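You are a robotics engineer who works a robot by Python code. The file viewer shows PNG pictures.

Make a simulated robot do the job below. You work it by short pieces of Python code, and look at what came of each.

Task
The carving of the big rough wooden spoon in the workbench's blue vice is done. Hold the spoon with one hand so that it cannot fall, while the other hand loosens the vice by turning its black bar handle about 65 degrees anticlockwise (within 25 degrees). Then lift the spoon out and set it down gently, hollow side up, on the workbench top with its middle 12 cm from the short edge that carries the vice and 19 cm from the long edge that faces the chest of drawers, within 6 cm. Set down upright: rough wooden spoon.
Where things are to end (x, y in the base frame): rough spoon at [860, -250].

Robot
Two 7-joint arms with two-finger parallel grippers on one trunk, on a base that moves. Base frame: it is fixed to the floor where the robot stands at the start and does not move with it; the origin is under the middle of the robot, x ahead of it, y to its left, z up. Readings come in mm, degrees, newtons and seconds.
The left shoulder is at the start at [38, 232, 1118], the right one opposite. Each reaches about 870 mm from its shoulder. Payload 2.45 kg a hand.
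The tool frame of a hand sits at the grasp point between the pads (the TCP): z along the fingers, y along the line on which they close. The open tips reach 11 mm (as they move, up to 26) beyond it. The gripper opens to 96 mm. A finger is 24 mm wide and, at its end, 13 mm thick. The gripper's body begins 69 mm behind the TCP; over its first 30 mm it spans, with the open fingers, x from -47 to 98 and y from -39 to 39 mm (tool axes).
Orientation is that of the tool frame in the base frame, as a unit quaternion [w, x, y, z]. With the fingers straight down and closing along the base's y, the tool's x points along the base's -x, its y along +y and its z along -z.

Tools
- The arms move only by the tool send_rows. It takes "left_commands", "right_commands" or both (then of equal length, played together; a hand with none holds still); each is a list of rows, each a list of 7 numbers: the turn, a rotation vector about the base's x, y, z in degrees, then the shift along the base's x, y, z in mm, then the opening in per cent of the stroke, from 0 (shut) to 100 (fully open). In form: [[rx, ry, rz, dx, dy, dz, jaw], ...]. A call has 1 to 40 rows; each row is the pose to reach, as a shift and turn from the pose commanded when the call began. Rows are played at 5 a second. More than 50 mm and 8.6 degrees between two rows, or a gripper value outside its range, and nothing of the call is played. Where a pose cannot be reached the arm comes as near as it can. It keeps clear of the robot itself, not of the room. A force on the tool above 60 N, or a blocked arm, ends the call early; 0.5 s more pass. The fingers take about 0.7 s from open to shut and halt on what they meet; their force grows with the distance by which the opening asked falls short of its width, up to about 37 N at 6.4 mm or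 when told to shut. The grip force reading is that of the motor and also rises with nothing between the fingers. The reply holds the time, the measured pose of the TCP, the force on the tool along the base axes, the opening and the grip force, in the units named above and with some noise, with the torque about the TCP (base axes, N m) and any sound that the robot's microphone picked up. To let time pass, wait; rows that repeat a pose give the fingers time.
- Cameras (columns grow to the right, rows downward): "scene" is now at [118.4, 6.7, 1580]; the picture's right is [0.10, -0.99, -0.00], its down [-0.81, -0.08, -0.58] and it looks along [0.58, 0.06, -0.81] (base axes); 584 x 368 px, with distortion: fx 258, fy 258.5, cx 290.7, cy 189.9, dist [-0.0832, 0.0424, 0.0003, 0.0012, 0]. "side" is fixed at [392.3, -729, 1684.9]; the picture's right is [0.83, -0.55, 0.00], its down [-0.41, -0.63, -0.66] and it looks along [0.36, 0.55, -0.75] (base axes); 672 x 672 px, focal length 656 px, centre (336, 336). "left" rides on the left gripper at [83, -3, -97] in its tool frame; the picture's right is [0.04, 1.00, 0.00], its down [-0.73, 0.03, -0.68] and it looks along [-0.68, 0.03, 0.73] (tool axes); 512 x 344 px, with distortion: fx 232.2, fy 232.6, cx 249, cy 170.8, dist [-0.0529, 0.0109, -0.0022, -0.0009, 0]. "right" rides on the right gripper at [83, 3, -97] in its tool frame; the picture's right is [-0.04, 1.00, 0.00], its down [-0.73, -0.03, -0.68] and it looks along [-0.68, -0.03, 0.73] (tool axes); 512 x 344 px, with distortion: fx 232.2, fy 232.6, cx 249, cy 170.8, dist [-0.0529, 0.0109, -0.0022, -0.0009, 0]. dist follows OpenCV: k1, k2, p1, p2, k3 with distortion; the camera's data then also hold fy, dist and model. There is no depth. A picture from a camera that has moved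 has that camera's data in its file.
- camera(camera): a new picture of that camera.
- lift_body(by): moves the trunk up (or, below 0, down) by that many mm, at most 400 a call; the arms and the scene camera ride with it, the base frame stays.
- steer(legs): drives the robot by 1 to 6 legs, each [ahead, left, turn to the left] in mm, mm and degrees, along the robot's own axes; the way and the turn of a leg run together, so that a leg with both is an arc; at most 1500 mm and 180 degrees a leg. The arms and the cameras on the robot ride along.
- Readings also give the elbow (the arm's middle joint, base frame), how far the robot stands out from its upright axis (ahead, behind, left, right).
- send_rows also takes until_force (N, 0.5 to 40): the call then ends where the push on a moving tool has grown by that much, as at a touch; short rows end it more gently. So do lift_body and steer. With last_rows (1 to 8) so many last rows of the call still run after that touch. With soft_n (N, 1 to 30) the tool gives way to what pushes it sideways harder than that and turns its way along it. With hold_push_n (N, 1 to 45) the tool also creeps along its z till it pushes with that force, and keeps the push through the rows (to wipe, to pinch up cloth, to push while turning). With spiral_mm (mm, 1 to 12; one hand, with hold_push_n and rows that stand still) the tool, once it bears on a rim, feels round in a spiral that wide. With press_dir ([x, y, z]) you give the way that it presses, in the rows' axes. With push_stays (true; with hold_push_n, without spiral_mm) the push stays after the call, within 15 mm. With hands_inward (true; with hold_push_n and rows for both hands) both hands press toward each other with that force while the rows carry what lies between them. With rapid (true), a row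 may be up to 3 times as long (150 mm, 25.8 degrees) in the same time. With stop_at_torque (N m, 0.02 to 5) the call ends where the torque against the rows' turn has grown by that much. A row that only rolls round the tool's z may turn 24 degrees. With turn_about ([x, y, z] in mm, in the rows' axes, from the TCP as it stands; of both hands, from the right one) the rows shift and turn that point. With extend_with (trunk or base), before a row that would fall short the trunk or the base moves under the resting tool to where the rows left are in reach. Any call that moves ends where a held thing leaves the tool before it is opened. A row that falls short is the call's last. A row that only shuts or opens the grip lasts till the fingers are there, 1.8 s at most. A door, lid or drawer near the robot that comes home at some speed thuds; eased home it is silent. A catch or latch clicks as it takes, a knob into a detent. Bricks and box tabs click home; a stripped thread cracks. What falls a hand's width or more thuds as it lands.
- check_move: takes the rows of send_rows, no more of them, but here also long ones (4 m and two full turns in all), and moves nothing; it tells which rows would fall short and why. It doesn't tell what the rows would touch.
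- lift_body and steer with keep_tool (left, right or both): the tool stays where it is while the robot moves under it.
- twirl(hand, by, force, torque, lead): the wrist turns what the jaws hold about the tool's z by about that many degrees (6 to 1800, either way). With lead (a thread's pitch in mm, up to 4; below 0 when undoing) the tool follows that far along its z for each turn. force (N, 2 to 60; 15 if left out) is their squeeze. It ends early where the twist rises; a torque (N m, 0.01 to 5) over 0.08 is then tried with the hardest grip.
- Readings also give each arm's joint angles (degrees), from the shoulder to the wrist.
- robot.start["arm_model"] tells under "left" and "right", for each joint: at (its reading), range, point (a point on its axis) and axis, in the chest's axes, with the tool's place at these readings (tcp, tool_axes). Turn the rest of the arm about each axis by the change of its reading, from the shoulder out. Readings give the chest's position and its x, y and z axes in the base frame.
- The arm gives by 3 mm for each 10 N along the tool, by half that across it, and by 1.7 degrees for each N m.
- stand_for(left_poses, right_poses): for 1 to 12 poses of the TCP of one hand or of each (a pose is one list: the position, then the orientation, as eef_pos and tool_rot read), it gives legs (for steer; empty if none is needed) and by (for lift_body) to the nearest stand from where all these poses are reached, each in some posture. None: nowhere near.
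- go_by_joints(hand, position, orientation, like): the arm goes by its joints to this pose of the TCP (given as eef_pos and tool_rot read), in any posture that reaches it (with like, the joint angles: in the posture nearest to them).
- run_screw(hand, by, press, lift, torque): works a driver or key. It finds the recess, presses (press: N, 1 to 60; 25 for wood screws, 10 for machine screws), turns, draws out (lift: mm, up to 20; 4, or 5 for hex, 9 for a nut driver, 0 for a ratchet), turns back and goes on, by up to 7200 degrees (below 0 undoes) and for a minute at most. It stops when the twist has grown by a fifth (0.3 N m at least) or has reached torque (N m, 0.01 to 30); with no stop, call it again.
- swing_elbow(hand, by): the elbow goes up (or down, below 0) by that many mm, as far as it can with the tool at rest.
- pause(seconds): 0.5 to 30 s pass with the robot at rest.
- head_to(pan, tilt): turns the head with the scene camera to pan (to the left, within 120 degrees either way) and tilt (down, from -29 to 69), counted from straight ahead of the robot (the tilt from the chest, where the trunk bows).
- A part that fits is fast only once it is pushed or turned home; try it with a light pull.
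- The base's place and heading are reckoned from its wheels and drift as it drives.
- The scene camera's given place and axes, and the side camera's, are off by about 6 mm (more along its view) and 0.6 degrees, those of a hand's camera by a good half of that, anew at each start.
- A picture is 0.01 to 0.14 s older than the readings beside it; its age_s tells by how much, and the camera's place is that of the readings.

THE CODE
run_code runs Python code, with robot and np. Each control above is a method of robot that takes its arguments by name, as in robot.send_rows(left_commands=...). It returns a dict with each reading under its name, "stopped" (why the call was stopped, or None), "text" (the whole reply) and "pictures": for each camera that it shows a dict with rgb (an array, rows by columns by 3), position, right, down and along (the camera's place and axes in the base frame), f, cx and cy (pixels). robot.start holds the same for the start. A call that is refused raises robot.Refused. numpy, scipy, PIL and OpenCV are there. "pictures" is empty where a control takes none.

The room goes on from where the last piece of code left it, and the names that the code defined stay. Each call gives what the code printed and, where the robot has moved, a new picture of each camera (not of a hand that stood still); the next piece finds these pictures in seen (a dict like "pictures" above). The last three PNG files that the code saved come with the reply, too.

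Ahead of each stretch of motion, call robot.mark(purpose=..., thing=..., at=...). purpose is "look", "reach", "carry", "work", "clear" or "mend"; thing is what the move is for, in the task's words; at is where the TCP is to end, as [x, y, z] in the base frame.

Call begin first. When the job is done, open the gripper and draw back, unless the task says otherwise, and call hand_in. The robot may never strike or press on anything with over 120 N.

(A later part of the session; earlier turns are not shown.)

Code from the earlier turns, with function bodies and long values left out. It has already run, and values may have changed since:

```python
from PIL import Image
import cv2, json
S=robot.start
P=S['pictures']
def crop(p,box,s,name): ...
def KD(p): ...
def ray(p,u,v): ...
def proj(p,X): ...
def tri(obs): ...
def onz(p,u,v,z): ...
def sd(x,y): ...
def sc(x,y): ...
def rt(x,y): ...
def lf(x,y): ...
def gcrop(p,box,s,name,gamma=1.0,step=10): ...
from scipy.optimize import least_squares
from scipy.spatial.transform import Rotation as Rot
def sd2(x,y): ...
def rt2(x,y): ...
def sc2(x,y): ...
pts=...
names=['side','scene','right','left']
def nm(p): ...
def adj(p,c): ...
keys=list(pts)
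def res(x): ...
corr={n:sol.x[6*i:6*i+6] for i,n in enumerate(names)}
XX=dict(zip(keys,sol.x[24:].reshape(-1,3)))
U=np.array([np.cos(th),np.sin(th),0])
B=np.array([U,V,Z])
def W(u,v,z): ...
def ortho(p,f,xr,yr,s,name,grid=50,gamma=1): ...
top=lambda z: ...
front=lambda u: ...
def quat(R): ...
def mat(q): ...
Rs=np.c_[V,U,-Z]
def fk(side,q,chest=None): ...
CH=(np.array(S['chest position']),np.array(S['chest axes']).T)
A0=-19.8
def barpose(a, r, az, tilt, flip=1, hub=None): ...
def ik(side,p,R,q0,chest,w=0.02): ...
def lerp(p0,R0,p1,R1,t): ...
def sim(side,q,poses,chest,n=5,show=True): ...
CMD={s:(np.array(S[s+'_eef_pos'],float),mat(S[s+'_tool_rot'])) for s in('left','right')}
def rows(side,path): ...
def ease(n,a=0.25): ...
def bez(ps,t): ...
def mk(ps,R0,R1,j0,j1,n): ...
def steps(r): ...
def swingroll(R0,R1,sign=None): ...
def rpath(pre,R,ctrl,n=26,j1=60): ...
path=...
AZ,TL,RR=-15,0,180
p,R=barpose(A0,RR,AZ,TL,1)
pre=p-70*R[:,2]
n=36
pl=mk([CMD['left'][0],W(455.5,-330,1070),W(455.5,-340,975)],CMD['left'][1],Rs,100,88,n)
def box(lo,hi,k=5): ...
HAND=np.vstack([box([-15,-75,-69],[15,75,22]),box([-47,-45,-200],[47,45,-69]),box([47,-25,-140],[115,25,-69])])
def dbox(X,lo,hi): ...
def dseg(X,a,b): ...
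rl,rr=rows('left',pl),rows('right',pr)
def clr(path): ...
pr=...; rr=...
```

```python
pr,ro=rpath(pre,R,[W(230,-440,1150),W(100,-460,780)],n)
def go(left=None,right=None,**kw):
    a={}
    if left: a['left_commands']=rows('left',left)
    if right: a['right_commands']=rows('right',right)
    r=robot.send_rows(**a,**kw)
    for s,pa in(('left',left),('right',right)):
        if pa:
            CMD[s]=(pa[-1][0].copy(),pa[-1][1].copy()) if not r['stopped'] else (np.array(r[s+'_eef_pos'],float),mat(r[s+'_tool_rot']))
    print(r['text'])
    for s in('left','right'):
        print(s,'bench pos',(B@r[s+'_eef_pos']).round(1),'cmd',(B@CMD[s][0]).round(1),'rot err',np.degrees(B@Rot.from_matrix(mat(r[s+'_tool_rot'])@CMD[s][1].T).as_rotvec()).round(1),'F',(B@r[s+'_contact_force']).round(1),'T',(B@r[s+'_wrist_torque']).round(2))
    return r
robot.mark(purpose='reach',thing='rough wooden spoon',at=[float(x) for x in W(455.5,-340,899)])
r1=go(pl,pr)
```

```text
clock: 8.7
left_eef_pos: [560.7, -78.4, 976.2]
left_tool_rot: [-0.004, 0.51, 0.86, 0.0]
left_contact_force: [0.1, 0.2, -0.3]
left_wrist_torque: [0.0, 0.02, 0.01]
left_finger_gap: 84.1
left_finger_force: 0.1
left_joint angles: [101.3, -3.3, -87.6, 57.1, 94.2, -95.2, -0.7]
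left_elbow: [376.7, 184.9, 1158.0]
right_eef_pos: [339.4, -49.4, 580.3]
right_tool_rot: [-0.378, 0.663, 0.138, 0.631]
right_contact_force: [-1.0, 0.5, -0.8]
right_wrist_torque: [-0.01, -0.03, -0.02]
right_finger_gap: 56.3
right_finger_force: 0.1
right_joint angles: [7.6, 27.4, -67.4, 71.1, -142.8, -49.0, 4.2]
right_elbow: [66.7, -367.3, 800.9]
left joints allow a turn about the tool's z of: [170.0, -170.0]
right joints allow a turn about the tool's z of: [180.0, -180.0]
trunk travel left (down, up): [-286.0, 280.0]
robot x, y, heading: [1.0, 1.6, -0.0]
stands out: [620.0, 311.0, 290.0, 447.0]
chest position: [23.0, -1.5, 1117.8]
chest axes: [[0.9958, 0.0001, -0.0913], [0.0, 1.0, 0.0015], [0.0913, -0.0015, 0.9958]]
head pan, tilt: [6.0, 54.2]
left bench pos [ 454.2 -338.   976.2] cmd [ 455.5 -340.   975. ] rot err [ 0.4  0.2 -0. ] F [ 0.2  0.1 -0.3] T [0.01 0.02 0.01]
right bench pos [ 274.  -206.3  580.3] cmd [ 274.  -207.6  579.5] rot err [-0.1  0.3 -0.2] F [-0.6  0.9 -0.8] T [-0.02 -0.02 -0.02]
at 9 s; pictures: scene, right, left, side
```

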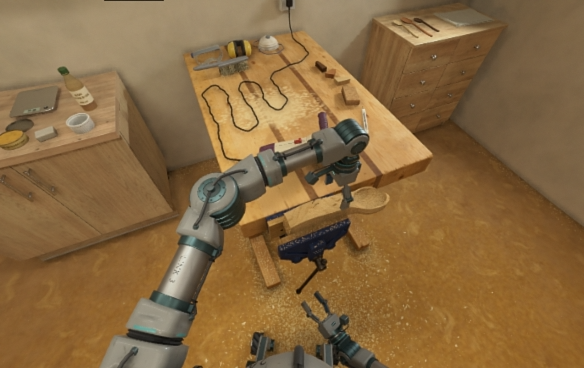

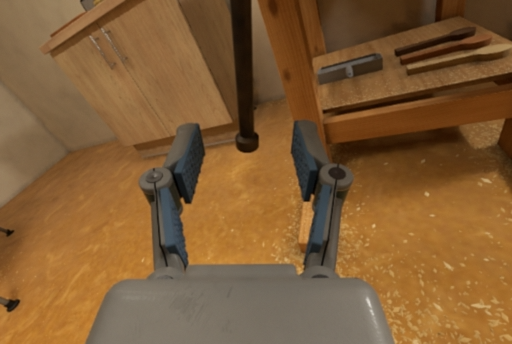

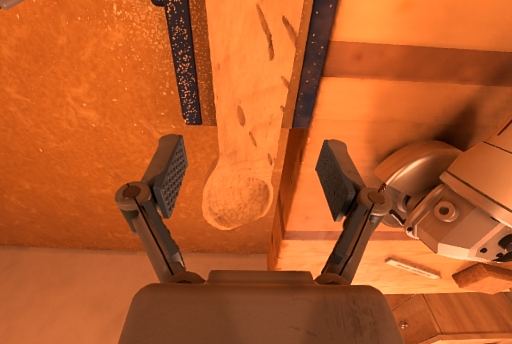

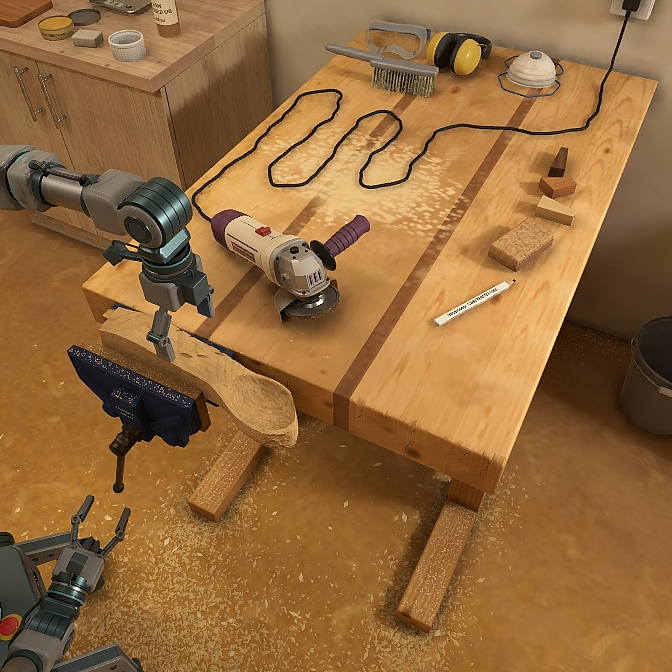

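```python
P1={k:dict(v) for k,v in seen.items()}
def over(p,Xs,box,s,name,gamma=1):
    im=np.array(Image.fromarray((255*(p['rgb']/255.)**gamma).astype(np.uint8)).crop(box).resize((int((box[2]-box[0])*s),int((box[3]-box[1])*s)),Image.BICUBIC))
    for uv in proj(p,Xs):
        cv2.circle(im,(int((uv[0]+.5-box[0])*s),int((uv[1]+.5-box[1])*s)),3,(0,255,0),-1)
    Image.fromarray(im).save(name)
over(P1['left'],[XX[k] for k in keys]+[W(430.4,-340,905),W(480.3,-340,907),W(480.3,-371.5,873),W(514.5,-371.5,873),W(430.4,-371.5,873)],(140,0,380,250),4,'a.png')
over(P1['right'],[XX['ball']+t*(XX['top ball']-XX['ball']) for t in np.linspace(0,.6,7)],(150,0,350,220),4,'b.png',.7)
def tips(r,s,ext):
    p=np.array(r[s+'_eef_pos']);R=mat(r[s+'_tool_rot']);g=r[s+'_finger_gap']/2
    return [p+R@[x,y,ext] for x in(-12,12) for y in(-g,g)]
over(adj(P1['side'],corr['side']),tips(r1,'left',15)+tips(r1,'right',22),(50,280,250,560),4,'c.png',.8)
```

```text
at 9 s; pictures: a.png, b.png, c.png
```

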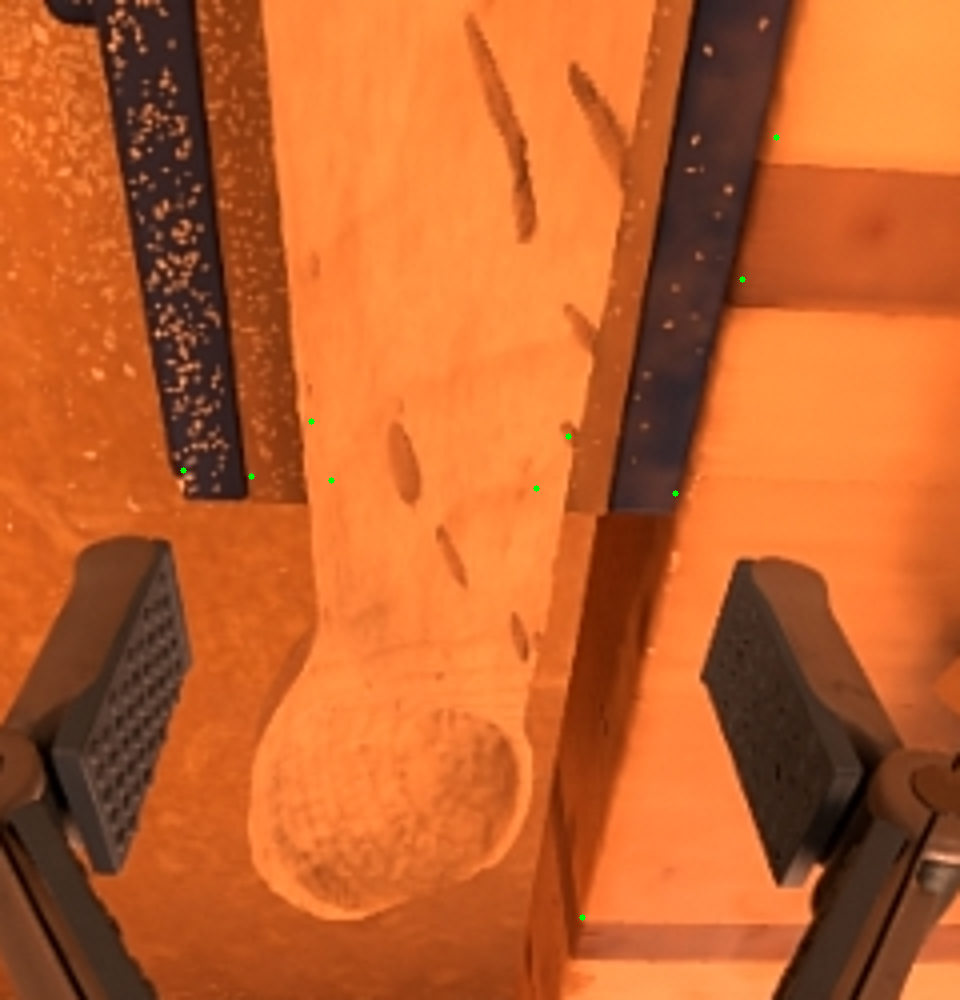

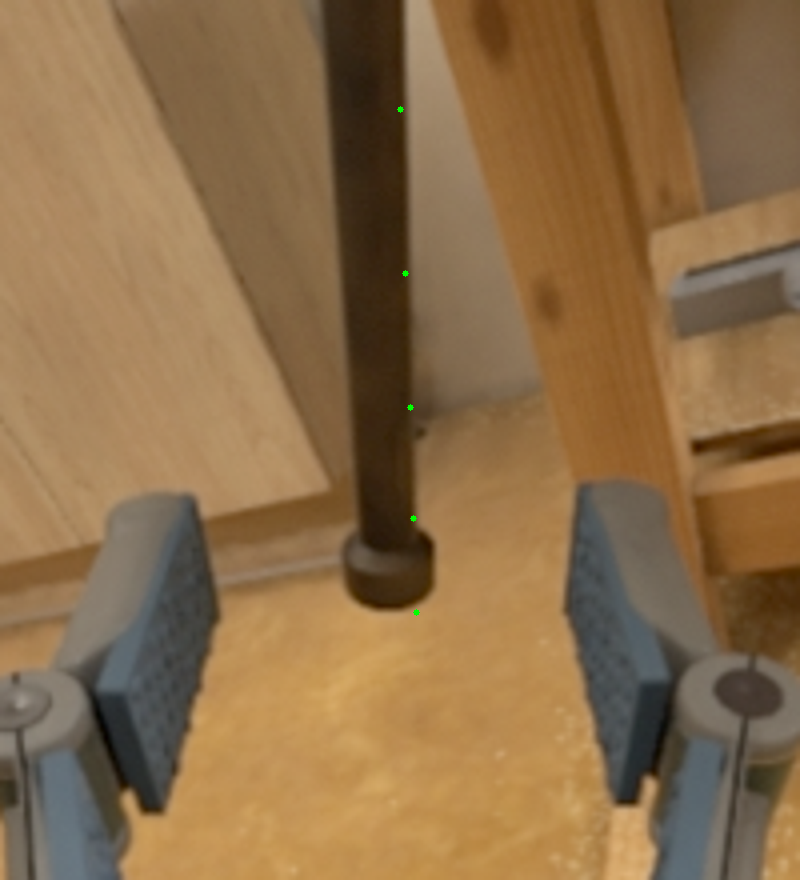

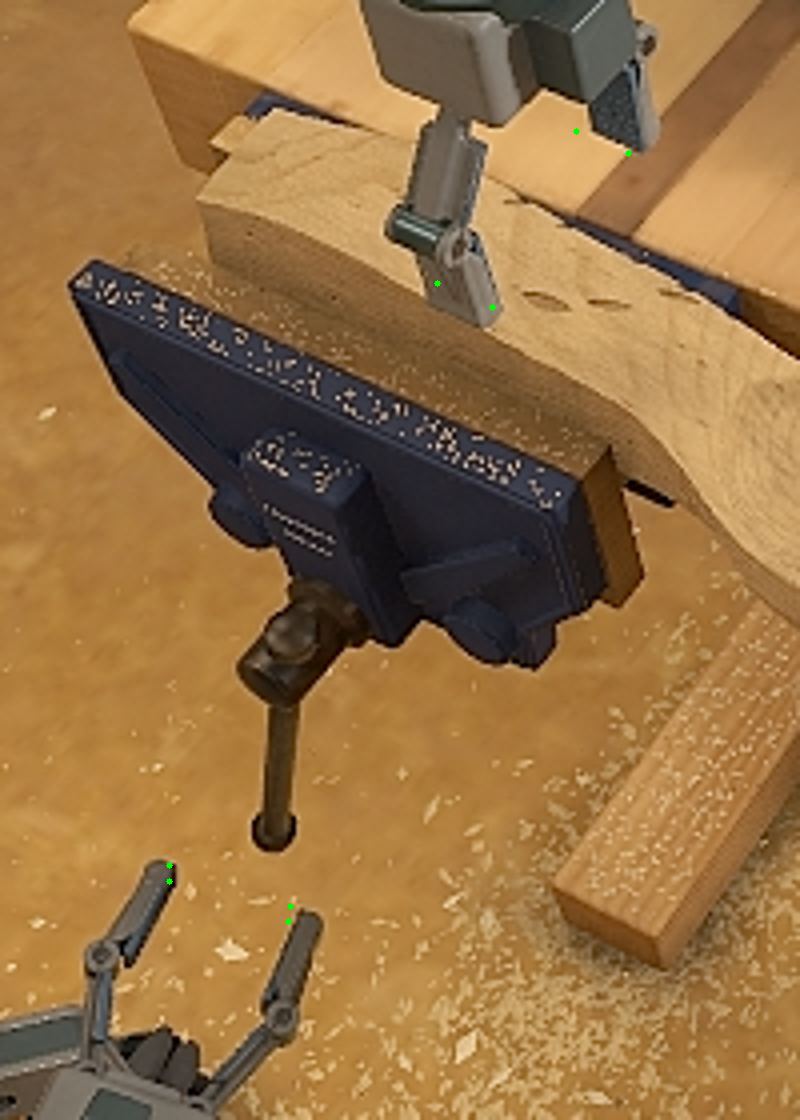

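```python
def l1(x,y): return (P1['left'],140+x/4-.5,y/4-.5)
def r1p(x,y): return (P1['right'],150+x/4-.5,y/4-.5)
pts2={k:list(v) for k,v in pts.items()}
pts2['jaw R front top'].append(l1(181,499));pts2['jaw R back top'].append(l1(247,500))
pts2['stripe1 L'].append(l1(762,163));pts2['stripe1 R'].append(l1(728,306));pts2['stripe2 L'].append(l1(580,925))
pts2['ball'].append(r1p(389,567))
pts2['markA']=[sd(587,342),lf(405,412),rt(529,754),sc(630,268),l1(404,463)]
pts2['markB']=[sd(649,345),lf(388,453),rt(495,788),sc(650,243),l1(452,556)]
pts2['rear jaw R back']=[sd(779,326),l1(676,514)]
def nm(p): return [k for k in names if P[k] is p or P1[k] is p][0]
def adjc(p,c):
    Rc=np.array([p['right'],p['down'],p['along']]).T
    return adj(p,np.r_[Rc@c[:3],Rc@c[3:]])
keys2=list(pts2);X0=np.array([tri(pts2[k])[0] for k in keys2])
def res(x):
    X=x[24:].reshape(-1,3);r=[];cc={}
    for k,Xi in zip(keys2,X):
        for p,u,v in pts2[k]:
            if id(p) not in cc:
                i=names.index(nm(p));cc[id(p)]=adjc(p,x[6*i:6*i+6])
            r+=list((proj(cc[id(p)],Xi)[0]-[u,v])/(0.6 if any(p is q for q in P.values()) else 1.0))
    for i,n_ in enumerate(names):
        s=1 if i<2 else .55
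        r+=list(x[6*i:6*i+3]/(np.array([4,4,6])*s))+list(x[6*i+3:6*i+6]/(.35*s))
    return np.array(r)
sol=least_squares(res,np.r_[np.zeros(24),X0.ravel()],loss='soft_l1')
print(sol.x[:24].reshape(4,6).round(2),np.sqrt(np.mean(sol.fun**2)))
cc={n_:sol.x[6*i:6*i+6] for i,n_ in enumerate(names)}
X2=dict(zip(keys2,sol.x[24:].reshape(-1,3)))
for k in keys2: print(k,(B@X2[k]).round(1))
L1=adjc(P1['left'],cc['left']);R1=adjc(P1['right'],cc['right'])
for (x,y,z) in[(300,420,905),(575,430,907),(316,620,898),(545,620,900),(272,100,916),(636,100,920)]:
    print((B@onz(L1,*l1(x,y)[1:],z)).round(1))
def onu(p,u,v,uu):
    o,d=ray(p,u,v);return o+d*(uu-U@o)/(U@d)
ub=(U@X2['ball']+U@X2['top ball'])/2
a=B@onu(R1,*r1p(363,5)[1:],ub);b=B@onu(R1,*r1p(387,500)[1:],ub);print(a,b,np.degrees(np.arctan2(b[1]-a[1],a[2]-b[2])))
# finger tip extension from hand cameras
for s,pc,uvs in(('left',L1,[l1(167,541),l1(191,662),l1(738,561),l1(702,678)]),('right',R1,[r1p(194,497),r1p(219,615),r1p(579,485),r1p(565,608)])):
    p=np.array(r1[s+'_eef_pos']);Rr=mat(r1[s+'_tool_rot']);g=r1[s+'_finger_gap']/2
    for i,(_,u,v) in enumerate(uvs):
        o,d=ray(pc,u,v);o=Rr.T@(o-p);d=Rr.T@d;y=-g if i<2 else g
        print(s,(o+d*(y-o[1])/d[1]).round(1))
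```

```text
[[ 2.14  0.56  6.57 -0.28 -0.07  0.4 ]
 [-0.96 -1.66 -0.82  0.26  0.03  0.08]
 [ 1.3   1.64  0.02 -0.3   0.05 -0.18]
 [-0.93 -2.05 -6.26  0.09 -0.01  0.27]] 0.5573341843733276
ball [ 339.4 -174.9  553.2]
top ball [ 340.2 -259.2  785. ]
jaw L front top [ 393.7 -131.4  875.2]
jaw R front top [ 392.2 -370.1  876.3]
jaw R back top [ 408.7 -370.1  877.4]
jaw L back top [ 406.9 -132.5  878.7]
bench corner L [516.1 -51.3 875.9]
spoon end front top [ 428.3 -181.8  918.9]
spoon end back top [ 477.7 -181.3  923.6]
stripe2 L [ 514.6 -547.4  880.4]
stripe1 L [ 514.9 -291.6  879.1]
stripe1 R [ 514.3 -318.   880.8]
rear pad L front [ 477.8 -131.8  879.3]
rear jaw L back [ 511.6 -133.   879.1]
markA [ 447.4 -335.7  920.7]
markB [ 457.8 -356.3  919.9]
rear jaw R back [ 514.6 -370.6  877.8]
[ 426.8 -335.2  905. ]
[ 481.1 -334.4  907. ]
[ 426.4 -391.   898. ]
[ 481.7 -387.5  900. ]
[ 427.3 -278.   916. ]
[ 480.9 -275.3  920. ]
[ 339.77417749 -209.60345404  648.97460734] [ 339.77417749 -180.63139015  568.98263413] 19.909735396018977
left [  6.9 -42.   21.4]
left [-18.3 -42.   21.9]
left [14.6 42.   9.2]
left [-7.9 42.   9.3]
right [ 15.3 -28.2  15.7]
right [ -6.  -28.2  15.8]
right [ 9.  28.2 26.4]
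right [-15.3  28.2  26.9]
at 9 s; pictures: none, as the robot has not moved
```

```python
g=W(454.3,-342,904.5)
robot.mark(purpose='reach',thing='rough wooden spoon',at=[float(x) for x in g])
pl=mk([CMD['left'][0],g],Rs,Rs,88,72,7)+[(g,Rs,0)]
r2=go(pl)
```

```text
clock: 11.5
left_eef_pos: [559.6, -81.3, 906.6]
left_tool_rot: [-0.005, 0.511, 0.859, -0.002]
left_contact_force: [-4.1, -0.8, 1.5]
left_wrist_torque: [-0.01, 0.43, 0.0]
left_finger_gap: 50.2
left_finger_force: 36.9
left_joint angles: [95.6, -3.1, -91.6, 58.4, 91.7, -89.2, 0.0]
left_elbow: [378.4, 183.3, 1121.9]
right_eef_pos: [338.7, -49.7, 581.5]
right_tool_rot: [-0.378, 0.663, 0.14, 0.631]
right_contact_force: [-0.1, 0.2, -0.3]
right_wrist_torque: [0.03, -0.01, -0.03]
right_finger_gap: 56.3
right_finger_force: 0.1
right_joint angles: [7.6, 27.4, -67.4, 71.1, -142.8, -49.0, 4.1]
right_elbow: [66.7, -367.3, 800.9]
left joints allow a turn about the tool's z of: [170.0, -170.0]
trunk travel left (down, up): [-286.0, 280.0]
robot x, y, heading: [1.0, 1.6, -0.0]
stands out: [612.0, 311.0, 289.0, 447.0]
chest position: [21.5, -2.6, 1117.9]
chest axes: [[0.9959, 0.0001, -0.0904], [0.0, 1.0, 0.0018], [0.0904, -0.0018, 0.9959]]
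head pan, tilt: [6.0, 54.2]
left bench pos [ 451.8 -340.   906.6] cmd [ 454.3 -342.   904.5] rot err [ 0.4  0.5 -0.2] F [-4.   1.3  1.5] T [0.2  0.38 0.  ]
right bench pos [ 273.2 -206.2  581.5] cmd [ 274.  -207.6  579.5] rot err [-0.3  0.3 -0. ] F [ 0.   0.2 -0.3] T [ 0.02 -0.02 -0.03]
at 12 s; pictures: scene, left, side
```

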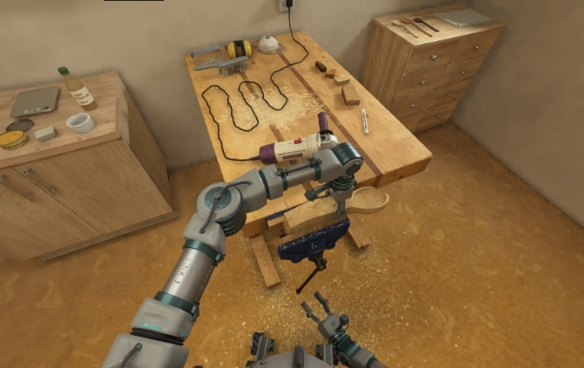

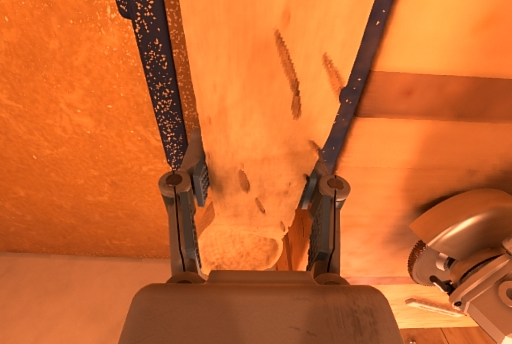

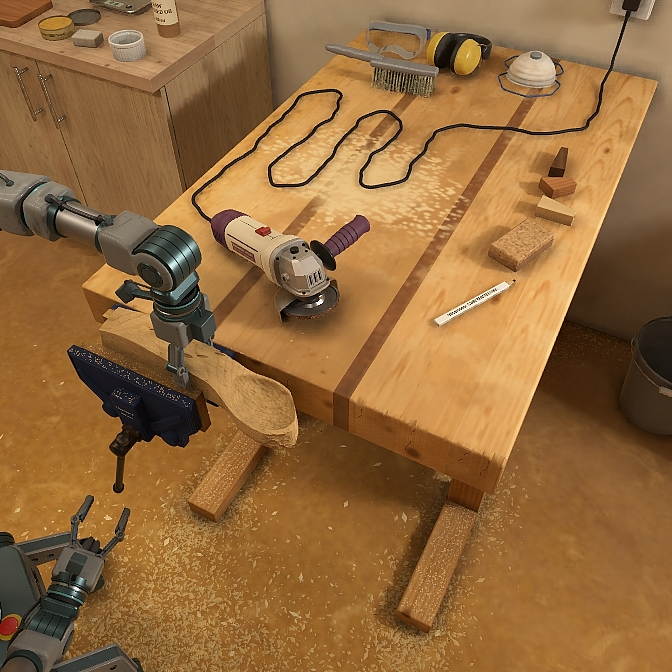

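```python
HUB=np.array([339.8,-251.5,761.]);A0=-20.0;RR=185
def bp(a,back=4):
    p,R=barpose(a,RR,AZ,TL,1);return p-back*R[:,2],R
p,R=bp(A0)
robot.mark(purpose='reach',thing="vice's black bar handle",at=[float(x) for x in p])
pr=mk([CMD['right'][0],p],CMD['right'][1],R,60,42,7)+[(p,R,0)]
r3=go(right=pr)
```

```text
clock: 13.9
left_eef_pos: [559.6, -81.3, 906.5]
left_tool_rot: [-0.005, 0.511, 0.859, 0.0]
left_contact_force: [-5.8, -0.3, 1.8]
left_wrist_torque: [-0.13, 0.08, 0.06]
left_finger_gap: 50.2
left_finger_force: 37.3
left_joint angles: [95.7, -3.0, -91.6, 58.6, 91.7, -89.2, 0.1]
left_elbow: [378.4, 183.3, 1121.9]
right_eef_pos: [386.0, -5.6, 588.7]
right_tool_rot: [-0.38, 0.662, 0.137, 0.631]
right_contact_force: [4.2, -2.2, -0.5]
right_wrist_torque: [-0.06, 0.02, 0.03]
right_finger_gap: 12.0
right_finger_force: 37.0
right_joint angles: [12.9, 20.9, -67.6, 66.5, -141.7, -45.0, 4.5]
right_elbow: [92.7, -329.7, 792.6]
right joints allow a turn about the tool's z of: [180.0, -190.0]
trunk travel left (down, up): [-286.0, 280.0]
robot x, y, heading: [1.1, 1.6, -0.0]
stands out: [612.0, 311.0, 289.0, 411.0]
chest position: [22.4, -2.3, 1118.0]
chest axes: [[0.9959, 0.0001, -0.0909], [0.0, 1.0, 0.0018], [0.0909, -0.0018, 0.9959]]
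head pan, tilt: [6.0, 54.2]
left bench pos [ 451.8 -340.   906.5] cmd [ 454.3 -342.   904.5] rot err [ 0.5  0.3 -0.2] F [-5.2  2.5  1.8] T [-0.08  0.13  0.06]
right bench pos [ 335.9 -190.3  588.7] cmd [ 335.9 -189.2  586.8] rot err [-0.   0.2 -0.1] F [ 2.6 -3.9 -0.5] T [-0.04  0.05  0.03]
at 14 s; pictures: scene, right, side
```

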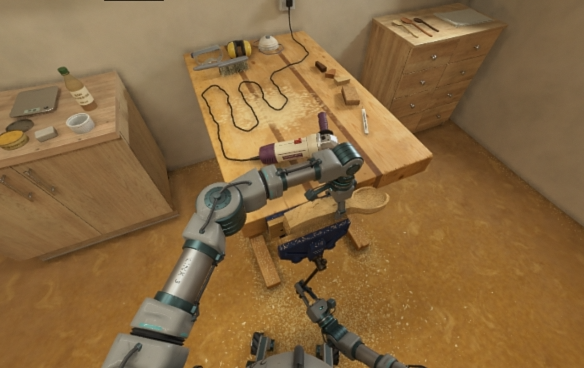

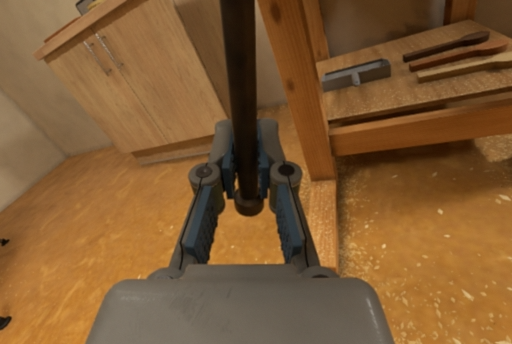

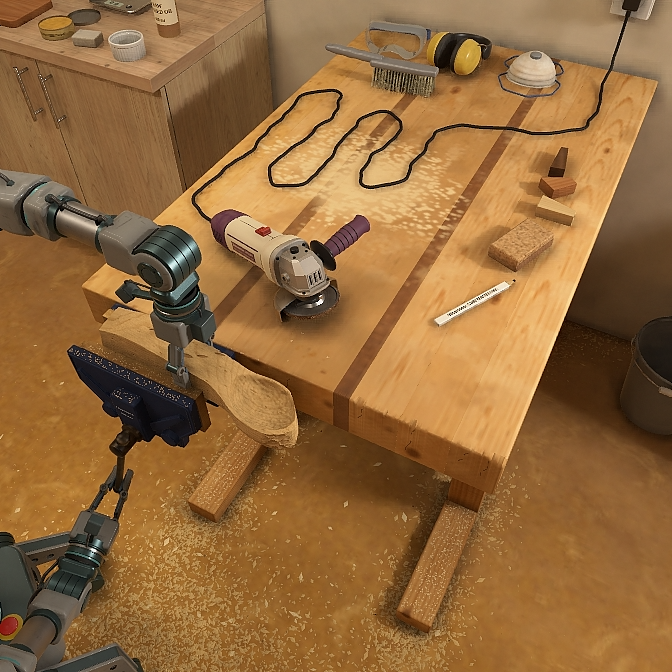

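```python
pr=[]
for s in ease(22,.3):
    p,R=bp(A0+65.5*s);pr.append((p-U*1.0*s,R,0))
print(robot.check_move(right_commands=rows('right',pr))['text'])
robot.mark(purpose='work',thing="vice's black bar handle",at=[float(x) for x in pr[-1][0]])
r4=go(right=pr)
```

```text
every row is in reach
clock: 18.6
left_eef_pos: [558.6, -81.0, 904.2]
left_tool_rot: [-0.004, 0.51, 0.86, -0.003]
left_contact_force: [-4.9, -3.4, -0.4]
left_wrist_torque: [0.06, 0.13, 0.1]
left_finger_gap: 50.2
left_finger_force: 37.0
left_joint angles: [95.5, -2.7, -91.6, 59.3, 91.6, -88.8, 0.6]
left_elbow: [381.1, 189.2, 1120.0]
right_eef_pos: [479.2, -174.8, 632.7]
right_tool_rot: [0.031, 0.575, 0.515, 0.635]
right_contact_force: [4.0, 3.3, -3.2]
right_wrist_torque: [-0.11, 0.06, 0.12]
right_finger_gap: 12.0
right_finger_force: 37.0
right_joint angles: [16.8, 43.9, -57.6, 85.1, -138.6, -20.6, -47.0]
right_elbow: [108.1, -452.3, 861.3]
right joints allow a turn about the tool's z of: [230.0, -140.0]
trunk travel left (down, up): [-286.0, 280.0]
robot x, y, heading: [1.0, 1.6, -0.0]
stands out: [612.0, 310.0, 288.0, 534.0]
chest position: [22.7, -2.9, 1118.2]
chest axes: [[0.9957, 0.0002, -0.0922], [0.0, 1.0, 0.0023], [0.0922, -0.0023, 0.9957]]
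head pan, tilt: [6.0, 54.2]
left bench pos [ 451.1 -339.3  904.2] cmd [ 454.3 -342.   904.5] rot err [ 0.2  0.5 -0. ] F [-5.9 -0.6 -0.4] T [0.12 0.09 0.1 ]
right bench pos [ 336.4 -383.4  632.7] cmd [ 334.9 -384.2  632.1] rot err [-0.2  0.4 -0.3] F [ 5.1  1.  -3.2] T [-0.07  0.11  0.12]
at 19 s; pictures: scene, right, side
```

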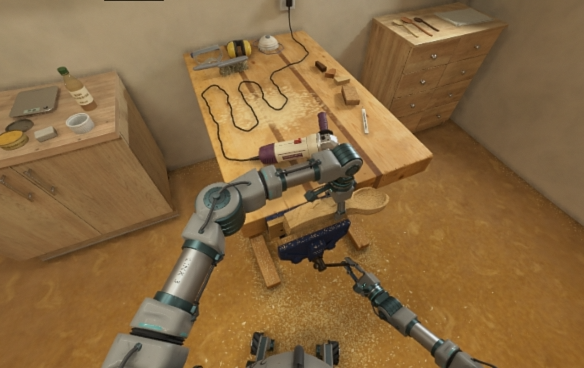

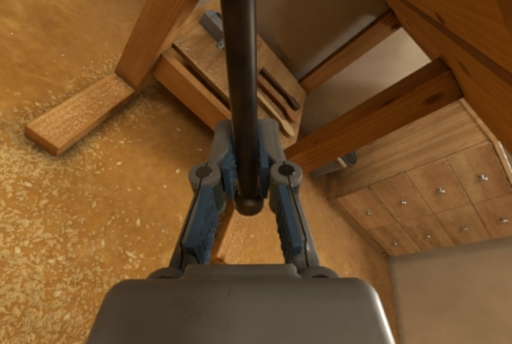

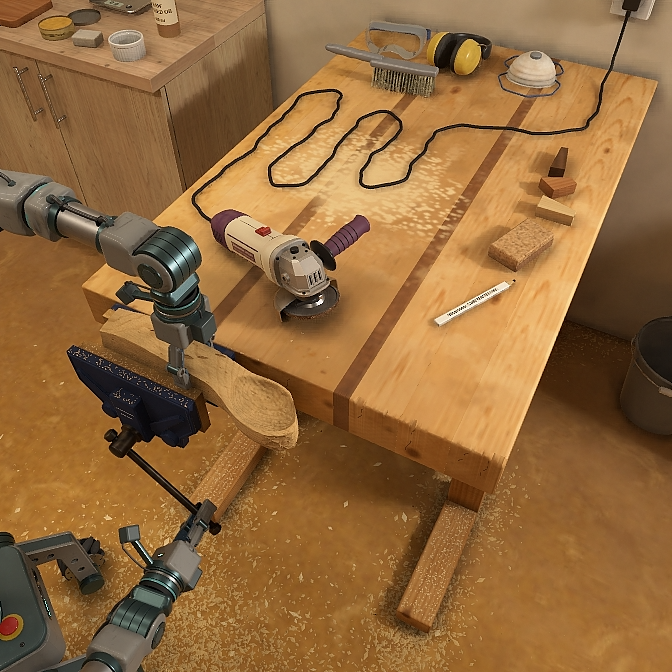

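```python
p,R=CMD['right'];q=p-95*R[:,2]
robot.mark(purpose='clear',thing="vice's black bar handle",at=[float(x) for x in q])
r5=go(right=[(p,R,40)]+mk([p,q],R,R,42,60,7))
p=CMD['left'][0];q=W(453,-342,1000)
robot.mark(purpose='carry',thing='rough wooden spoon',at=[float(x) for x in q])
pl=[(W(454.3-1.2*min(1,(i+1)/2),-342,904.5+s*95.5),Rs,0) for i,s in enumerate(ease(12,.4))]
r6=go(pl)
```

```text
clock: 21.2
left_eef_pos: [558.6, -81.0, 904.2]
left_tool_rot: [-0.004, 0.51, 0.86, -0.003]
left_contact_force: [-4.3, -2.0, 0.4]
left_wrist_torque: [-0.03, 0.1, 0.07]
left_finger_gap: 50.2
left_finger_force: 36.8
left_joint angles: [95.4, -2.6, -91.6, 59.1, 91.6, -88.8, 0.4]
left_elbow: [378.4, 185.6, 1118.3]
right_eef_pos: [405.5, -234.6, 652.4]
right_tool_rot: [0.029, 0.574, 0.515, 0.636]
right_contact_force: [-0.8, 0.0, -0.3]
right_wrist_torque: [-0.03, -0.01, -0.01]
right_finger_gap: 56.7
right_finger_force: 0.0
right_joint angles: [5.7, 56.4, -54.5, 95.5, -135.4, -27.2, -49.4]
right_elbow: [61.1, -503.7, 908.4]
right joints allow a turn about the tool's z of: [230.0, -140.0]
trunk travel left (down, up): [-287.0, 280.0]
robot x, y, heading: [1.0, 1.6, -0.0]
stands out: [612.0, 310.0, 287.0, 586.0]
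chest position: [22.6, -2.9, 1120.1]
chest axes: [[0.9958, 0.0003, -0.0912], [-0.0001, 1.0, 0.0031], [0.0912, -0.0031, 0.9958]]
head pan, tilt: [6.0, 54.2]
left bench pos [ 451.1 -339.3  904.2] cmd [ 454.3 -342.   904.5] rot err [ 0.2  0.5 -0. ] F [-4.7  0.3  0.4] T [0.02 0.1  0.07]
right bench pos [ 243.  -400.5  652.4] cmd [ 243.2 -401.4  649.6] rot err [-0.1  0.3 -0. ] F [-0.7  0.4 -0.3] T [-0.03  0.01 -0.01]
clock: 24.0
left_eef_pos: [560.6, -81.6, 1002.7]
left_tool_rot: [-0.002, 0.511, 0.86, -0.001]
left_contact_force: [0.2, -0.1, -7.0]
left_wrist_torque: [0.07, 0.02, 0.01]
left_finger_gap: 50.2
left_finger_force: 37.1
left_joint angles: [103.5, -3.7, -86.5, 56.1, 95.5, -97.0, -0.9]
left_elbow: [375.4, 179.5, 1169.0]
right_eef_pos: [405.4, -234.8, 651.9]
right_tool_rot: [0.028, 0.573, 0.516, 0.636]
right_contact_force: [0.2, 0.1, -0.4]
right_wrist_torque: [-0.01, -0.01, -0.01]
right_finger_gap: 56.7
right_finger_force: 0.0
right_joint angles: [5.7, 56.4, -54.6, 95.4, -135.5, -27.4, -49.4]
right_elbow: [60.2, -504.5, 908.9]
left joints allow a turn about the tool's z of: [170.0, -170.0]
trunk travel left (down, up): [-287.0, 280.0]
robot x, y, heading: [1.0, 1.6, -0.0]
stands out: [613.0, 310.0, 289.0, 586.0]
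chest position: [23.7, -3.4, 1118.4]
chest axes: [[0.9958, 0.0003, -0.092], [0.0, 1.0, 0.0029], [0.092, -0.0029, 0.9958]]
head pan, tilt: [6.0, 54.2]
left bench pos [ 452.5 -340.8 1002.7] cmd [ 453.1 -342.  1000. ] rot err [ 0.1  0.2 -0.1] F [ 0.1 -0.2 -7. ] T [ 0.07 -0.02  0.01]
right bench pos [ 242.8 -400.6  651.9] cmd [ 243.2 -401.4  649.6] rot err [-0.1  0.3  0.1] F [ 0.2 -0.  -0.4] T [-0.01 -0.   -0.01]
at 24 s; pictures: scene, right, left, side
```

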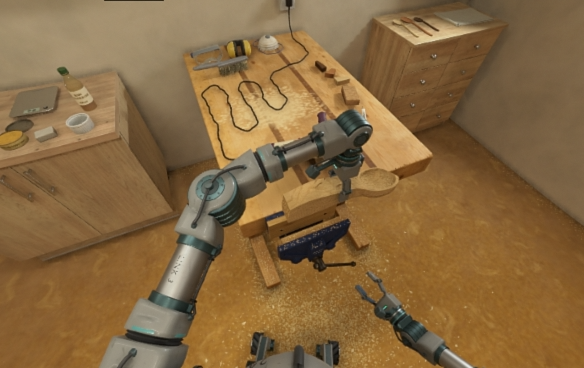

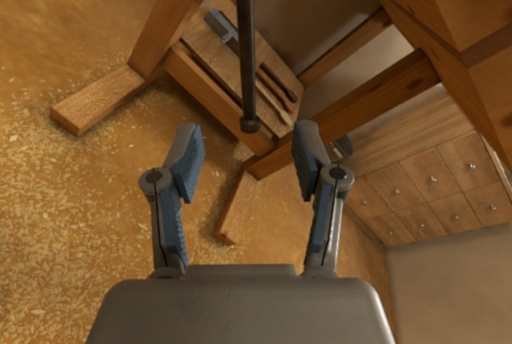

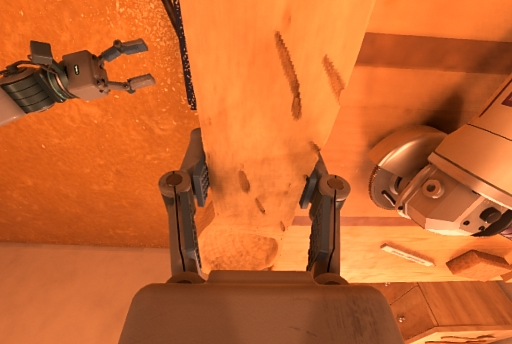

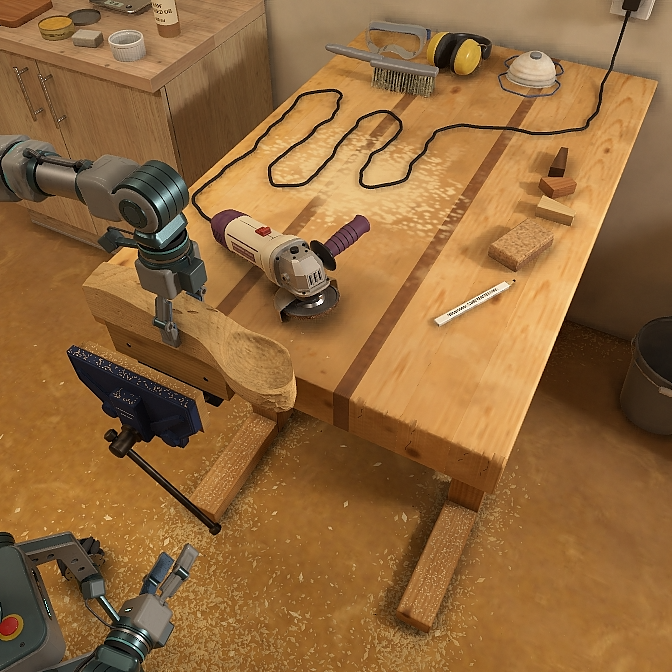

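```python
P2={k:adjc(v,cc[k]) for k,v in seen.items()}
ims=[ortho(P2[n_],front(427),(-140,-580),(1060,900),2.5,None,20,.8) for n_ in('side','scene')]
Image.fromarray(np.vstack(ims)).save('a.png')
gcrop(P2['side'],(70,240,320,430),4.5,'b.png',.8)
ims=[ortho(P2[n_],top(880),(-300,-850),(800,480),1.5,None) for n_ in('side','left')]
Image.fromarray(np.vstack(ims)).save('c.png')
X,e=tri([(P2['side'],215,527),(P2['scene'],353.5,263),(P2['right'],250,124)]);d=B@X-HUB;print('ball',B@X,e,'turn',np.degrees(np.arctan2(-d[1],-d[2]))-A0)
for uv in[(584,232),(520,180),(455,125)]:
    X=onz(P2['scene'],*uv,0);print('wall',X.round(),(B@X).round())
```

```text
ball [ 338.22945943 -409.59274639  608.41630666] [3.2, 1.8, 2.6] turn 66.01588782011058
wall [ 1103. -1926.     0.] [   43. -2219.     0.]
wall [ 1539. -1697.     0.] [  535. -2228.     0.]
wall [ 2171. -1351.     0.] [ 1256. -2228.     0.]
at 24 s; pictures: a.png, b.png, c.png
```

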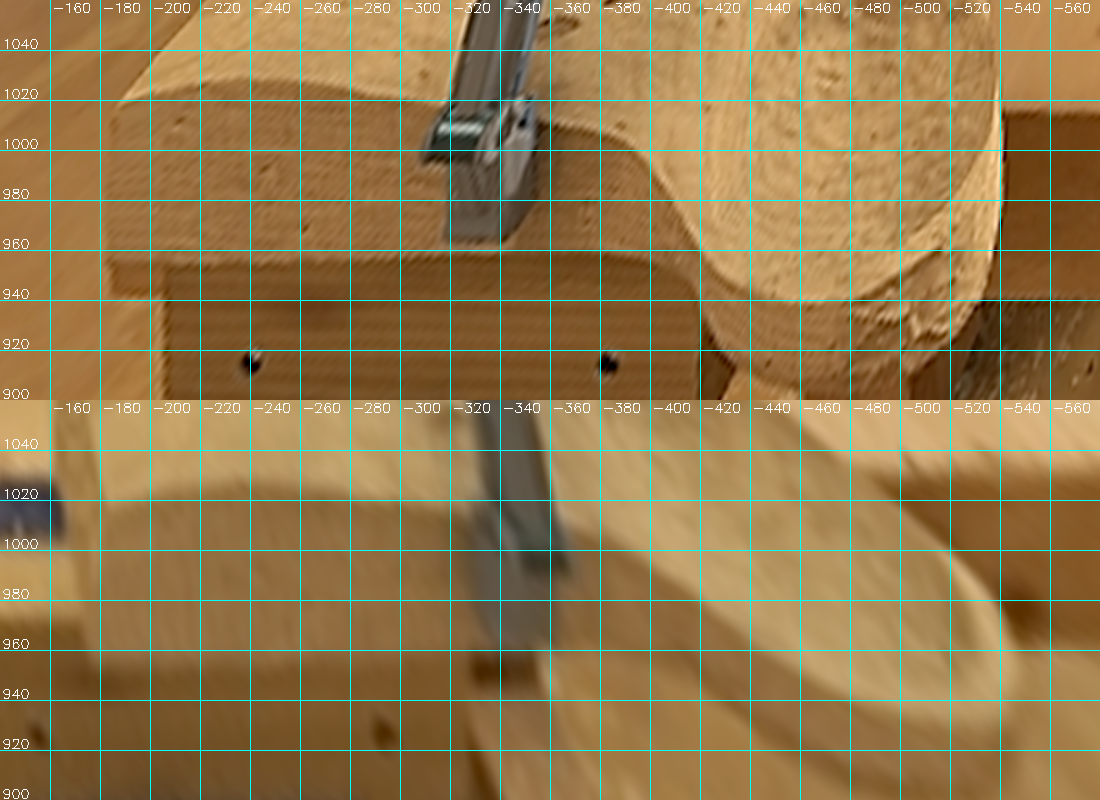

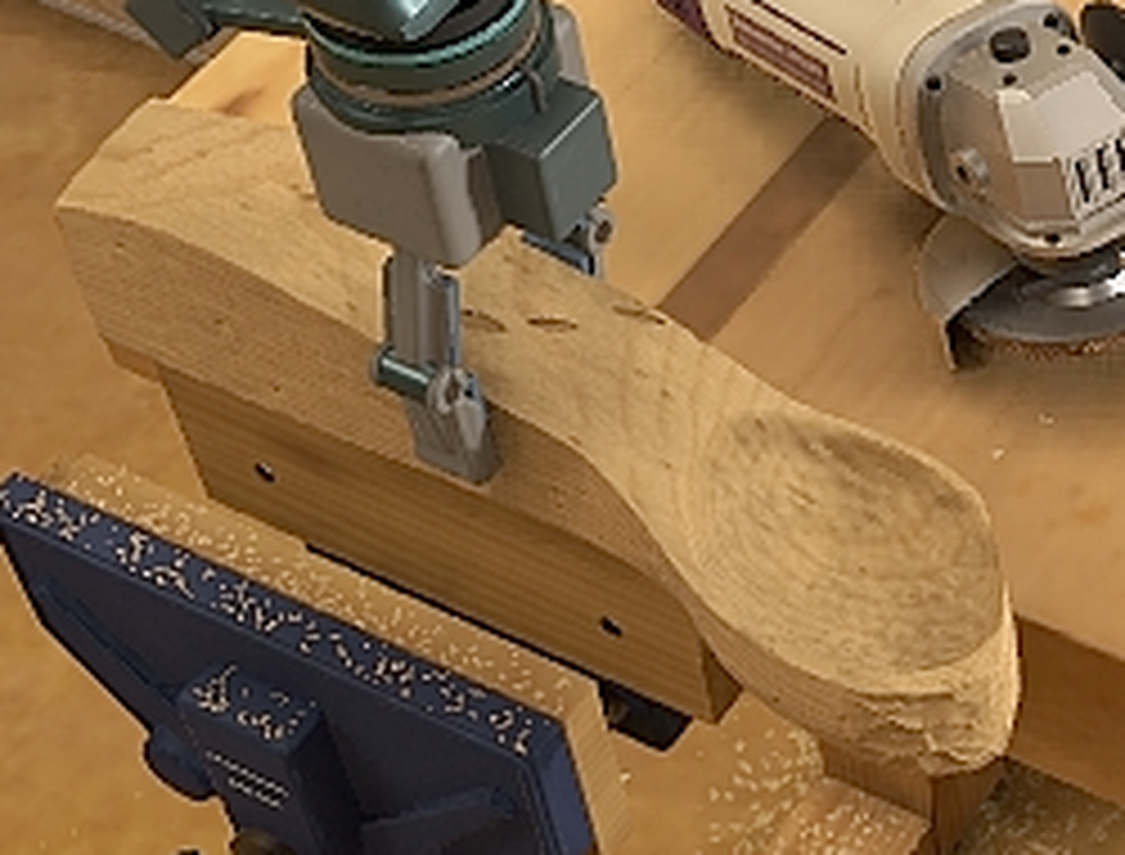

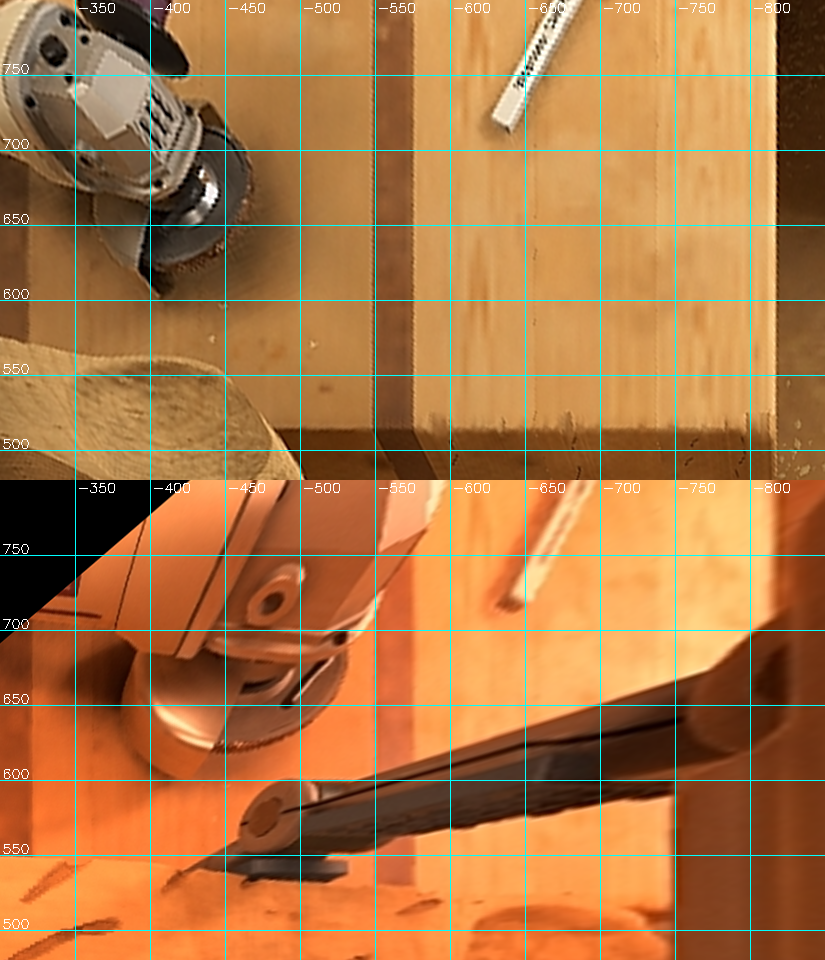

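```python
def R2(a): return np.array([[np.cos(a),-np.sin(a)],[np.sin(a),np.cos(a)]])
def Vm(a): return np.array([[np.sin(a),-(1-np.cos(a))],[1-np.cos(a),np.sin(a)]])/a
yaw=np.radians(25);b0=np.array(r6['robot x, y, heading'][:2])
tg=W(612,-626,1000)
d=tg[:2]-R2(yaw)@(np.array(r6['left_eef_pos'][:2])-b0)-b0
leg=np.linalg.solve(Vm(yaw),d);print(d,leg)
HR=HAND@mat(r6['right_tool_rot']).T+r6['right_eef_pos']
SP=np.vstack([box([426,-400,955],[479,-182,1028]),box([408,-540,955],[498,-400,1000])])@B
for t in np.linspace(.001,1,9):
    T=lambda X:np.c_[(X[:,:2]-b0)@R2(yaw*t).T+b0+Vm(yaw*t)@leg*t,X[:,2]]@B.T
    h,s=T(HR),T(SP)
    print(round(t,2),'base',T(np.array([[*b0,0]])).round(),'hand-bar',round(dseg(h,HUB,[340,-410,608])-10),'hand-bench',round(dbox(h,[514,-820,0],[1700,-50,880])),'spoon-grinder',round(np.hypot(s[:,0]-660,s[:,1]+425).min()-63))
```

```text
[ 294.10168458 -417.88908943] [ 198.25148726 -475.40097464]
0.0 base [[2. 0. 0.]] hand-bar 68 hand-bench 230 spoon-grinder 99
0.13 base [[ -3. -64.   0.]] hand-bar 63 hand-bench 210 spoon-grinder 83
0.25 base [[  -5. -128.    0.]] hand-bar 62 hand-bench 188 spoon-grinder 73
0.38 base [[  -3. -192.    0.]] hand-bar 79 hand-bench 164 spoon-grinder 72
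0.5 base [[   3. -256.    0.]] hand-bar 115 hand-bench 137 spoon-grinder 66
0.63 base [[  11. -320.    0.]] hand-bar 158 hand-bench 107 spoon-grinder 57
0.75 base [[  24. -383.    0.]] hand-bar 205 hand-bench 75 spoon-grinder 49
0.88 base [[  40. -445.    0.]] hand-bar 252 hand-bench 41 spoon-grinder 46
1.0 base [[  59. -507.    0.]] hand-bar 300 hand-bench 5 spoon-grinder 39
at 24 s; pictures: none, as the robot has not moved
```

```python
print('leg',B@onz(P2['side'],465,508,60))
robot.mark(purpose='carry',thing='rough wooden spoon',at=[float(x) for x in W(619.5,-622,926)])
r7=robot.steer(legs=[[196,-475,25]])
print(r7['text'])
for s in('left','right'):
    CMD[s]=(np.array(r7[s+'_eef_pos'],float),mat(r7[s+'_tool_rot']));print(s,B@CMD[s][0],(B@CMD[s][1]).round(3))
```

```text
leg [ 866.71024326 -752.2719507    60.        ]
clock: 27.6
left_eef_pos: [838.4, -259.9, 1001.6]
left_tool_rot: [-0.002, 0.312, 0.95, -0.001]
left_contact_force: [0.2, 0.4, -7.5]
left_wrist_torque: [0.05, 0.03, -0.07]
left_finger_gap: 50.2
left_finger_force: 36.6
left_joint angles: [103.5, -3.7, -86.5, 56.1, 95.5, -97.0, -1.0]
left_elbow: [559.2, -101.2, 1171.4]
right_eef_pos: [761.9, -464.1, 650.7]
right_tool_rot: [-0.11, 0.449, 0.627, 0.627]
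right_contact_force: [0.3, -0.4, 0.7]
right_wrist_torque: [-0.03, 0.03, 0.02]
right_finger_gap: 56.7
right_finger_force: 0.0
right_joint angles: [5.7, 56.4, -54.6, 95.4, -135.5, -27.4, -49.3]
right_elbow: [561.9, -854.6, 908.2]
trunk travel left (down, up): [-287.0, 280.0]
robot x, y, heading: [298.8, -425.4, 24.9]
stands out: [613.0, 312.0, 288.0, 586.0]
chest position: [318.2, -416.2, 1119.1]
chest axes: [[0.9027, 0.4203, -0.0918], [-0.4218, 0.9067, 0.0031], [0.0845, 0.036, 0.9958]]
head pan, tilt: [6.0, 54.2]
left [ 610.58925667 -630.5896682  1001.6       ] [[-0.422  0.907 -0.004]
 [ 0.907  0.422  0.002]
 [ 0.003 -0.003 -1.   ]]
right [ 445.42593696 -772.96581728  650.7       ] [[-0.298  0.524  0.798]
 [ 0.648 -0.503  0.572]
 [ 0.701  0.688 -0.19 ]]
at 28 s; pictures: scene, right, left, side
```

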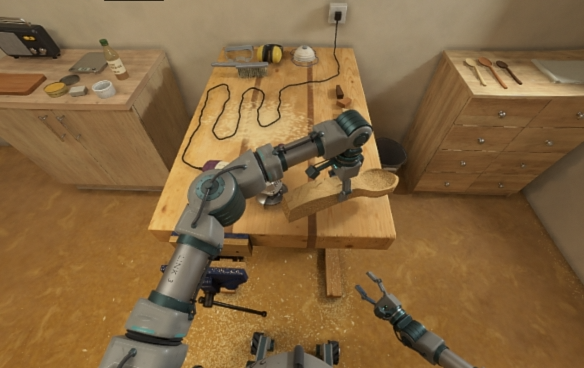

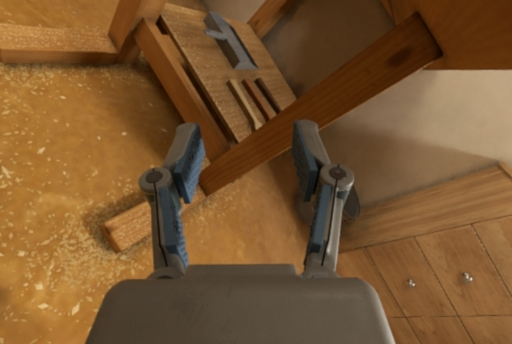

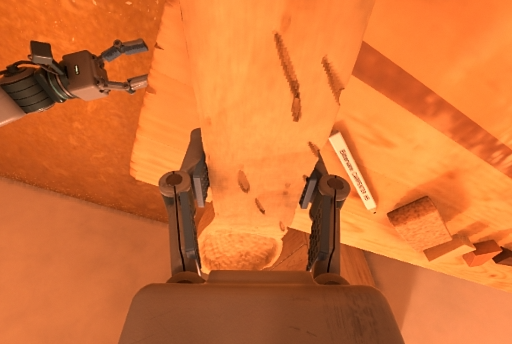

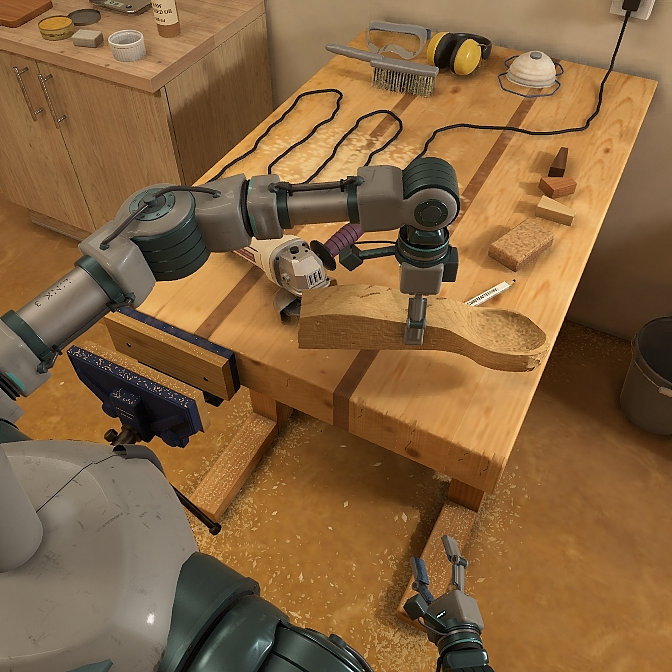

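```python
P3={k:adjc(v,cc[k]) for k,v in seen.items()}
print('pencil end (hand cam, odom)',B@onz(P3['left'],335,135,885),' true',B@onz(P2['side'],436,322,885))
print('pencil tip',B@onz(P3['left'],375,213,883),' true',B@onz(P2['side'],515,281,883))
# spoon corner predicted by odometry vs seen by side camera
c0=onz(P2['side'],70+55/4.5-.5,240+207/4.5-.5,1018)
loc=mat(r6['left_tool_rot']).T@(c0-r6['left_eef_pos']);c1=CMD['left'][0]+CMD['left'][1]@loc
print(B@c0,B@c1,proj(P3['side'],c1))
over(P3['side'],[c1],(270,240,570,400),4,'a.png')
```

```text
pencil end (hand cam, odom) [ 719.50741215 -637.71113339  885.        ]  true [ 713.71559021 -634.25612821  885.        ]
pencil tip [ 875.44263362 -721.15015004  883.        ]  true [ 868.01595186 -719.51304682  883.        ]
[ 426.86763929 -187.29738663 1018.        ] [ 522.28379857 -502.45801655 1017.00067823] [[305.16600382 316.29838502]]
at 28 s; pictures: a.png
```

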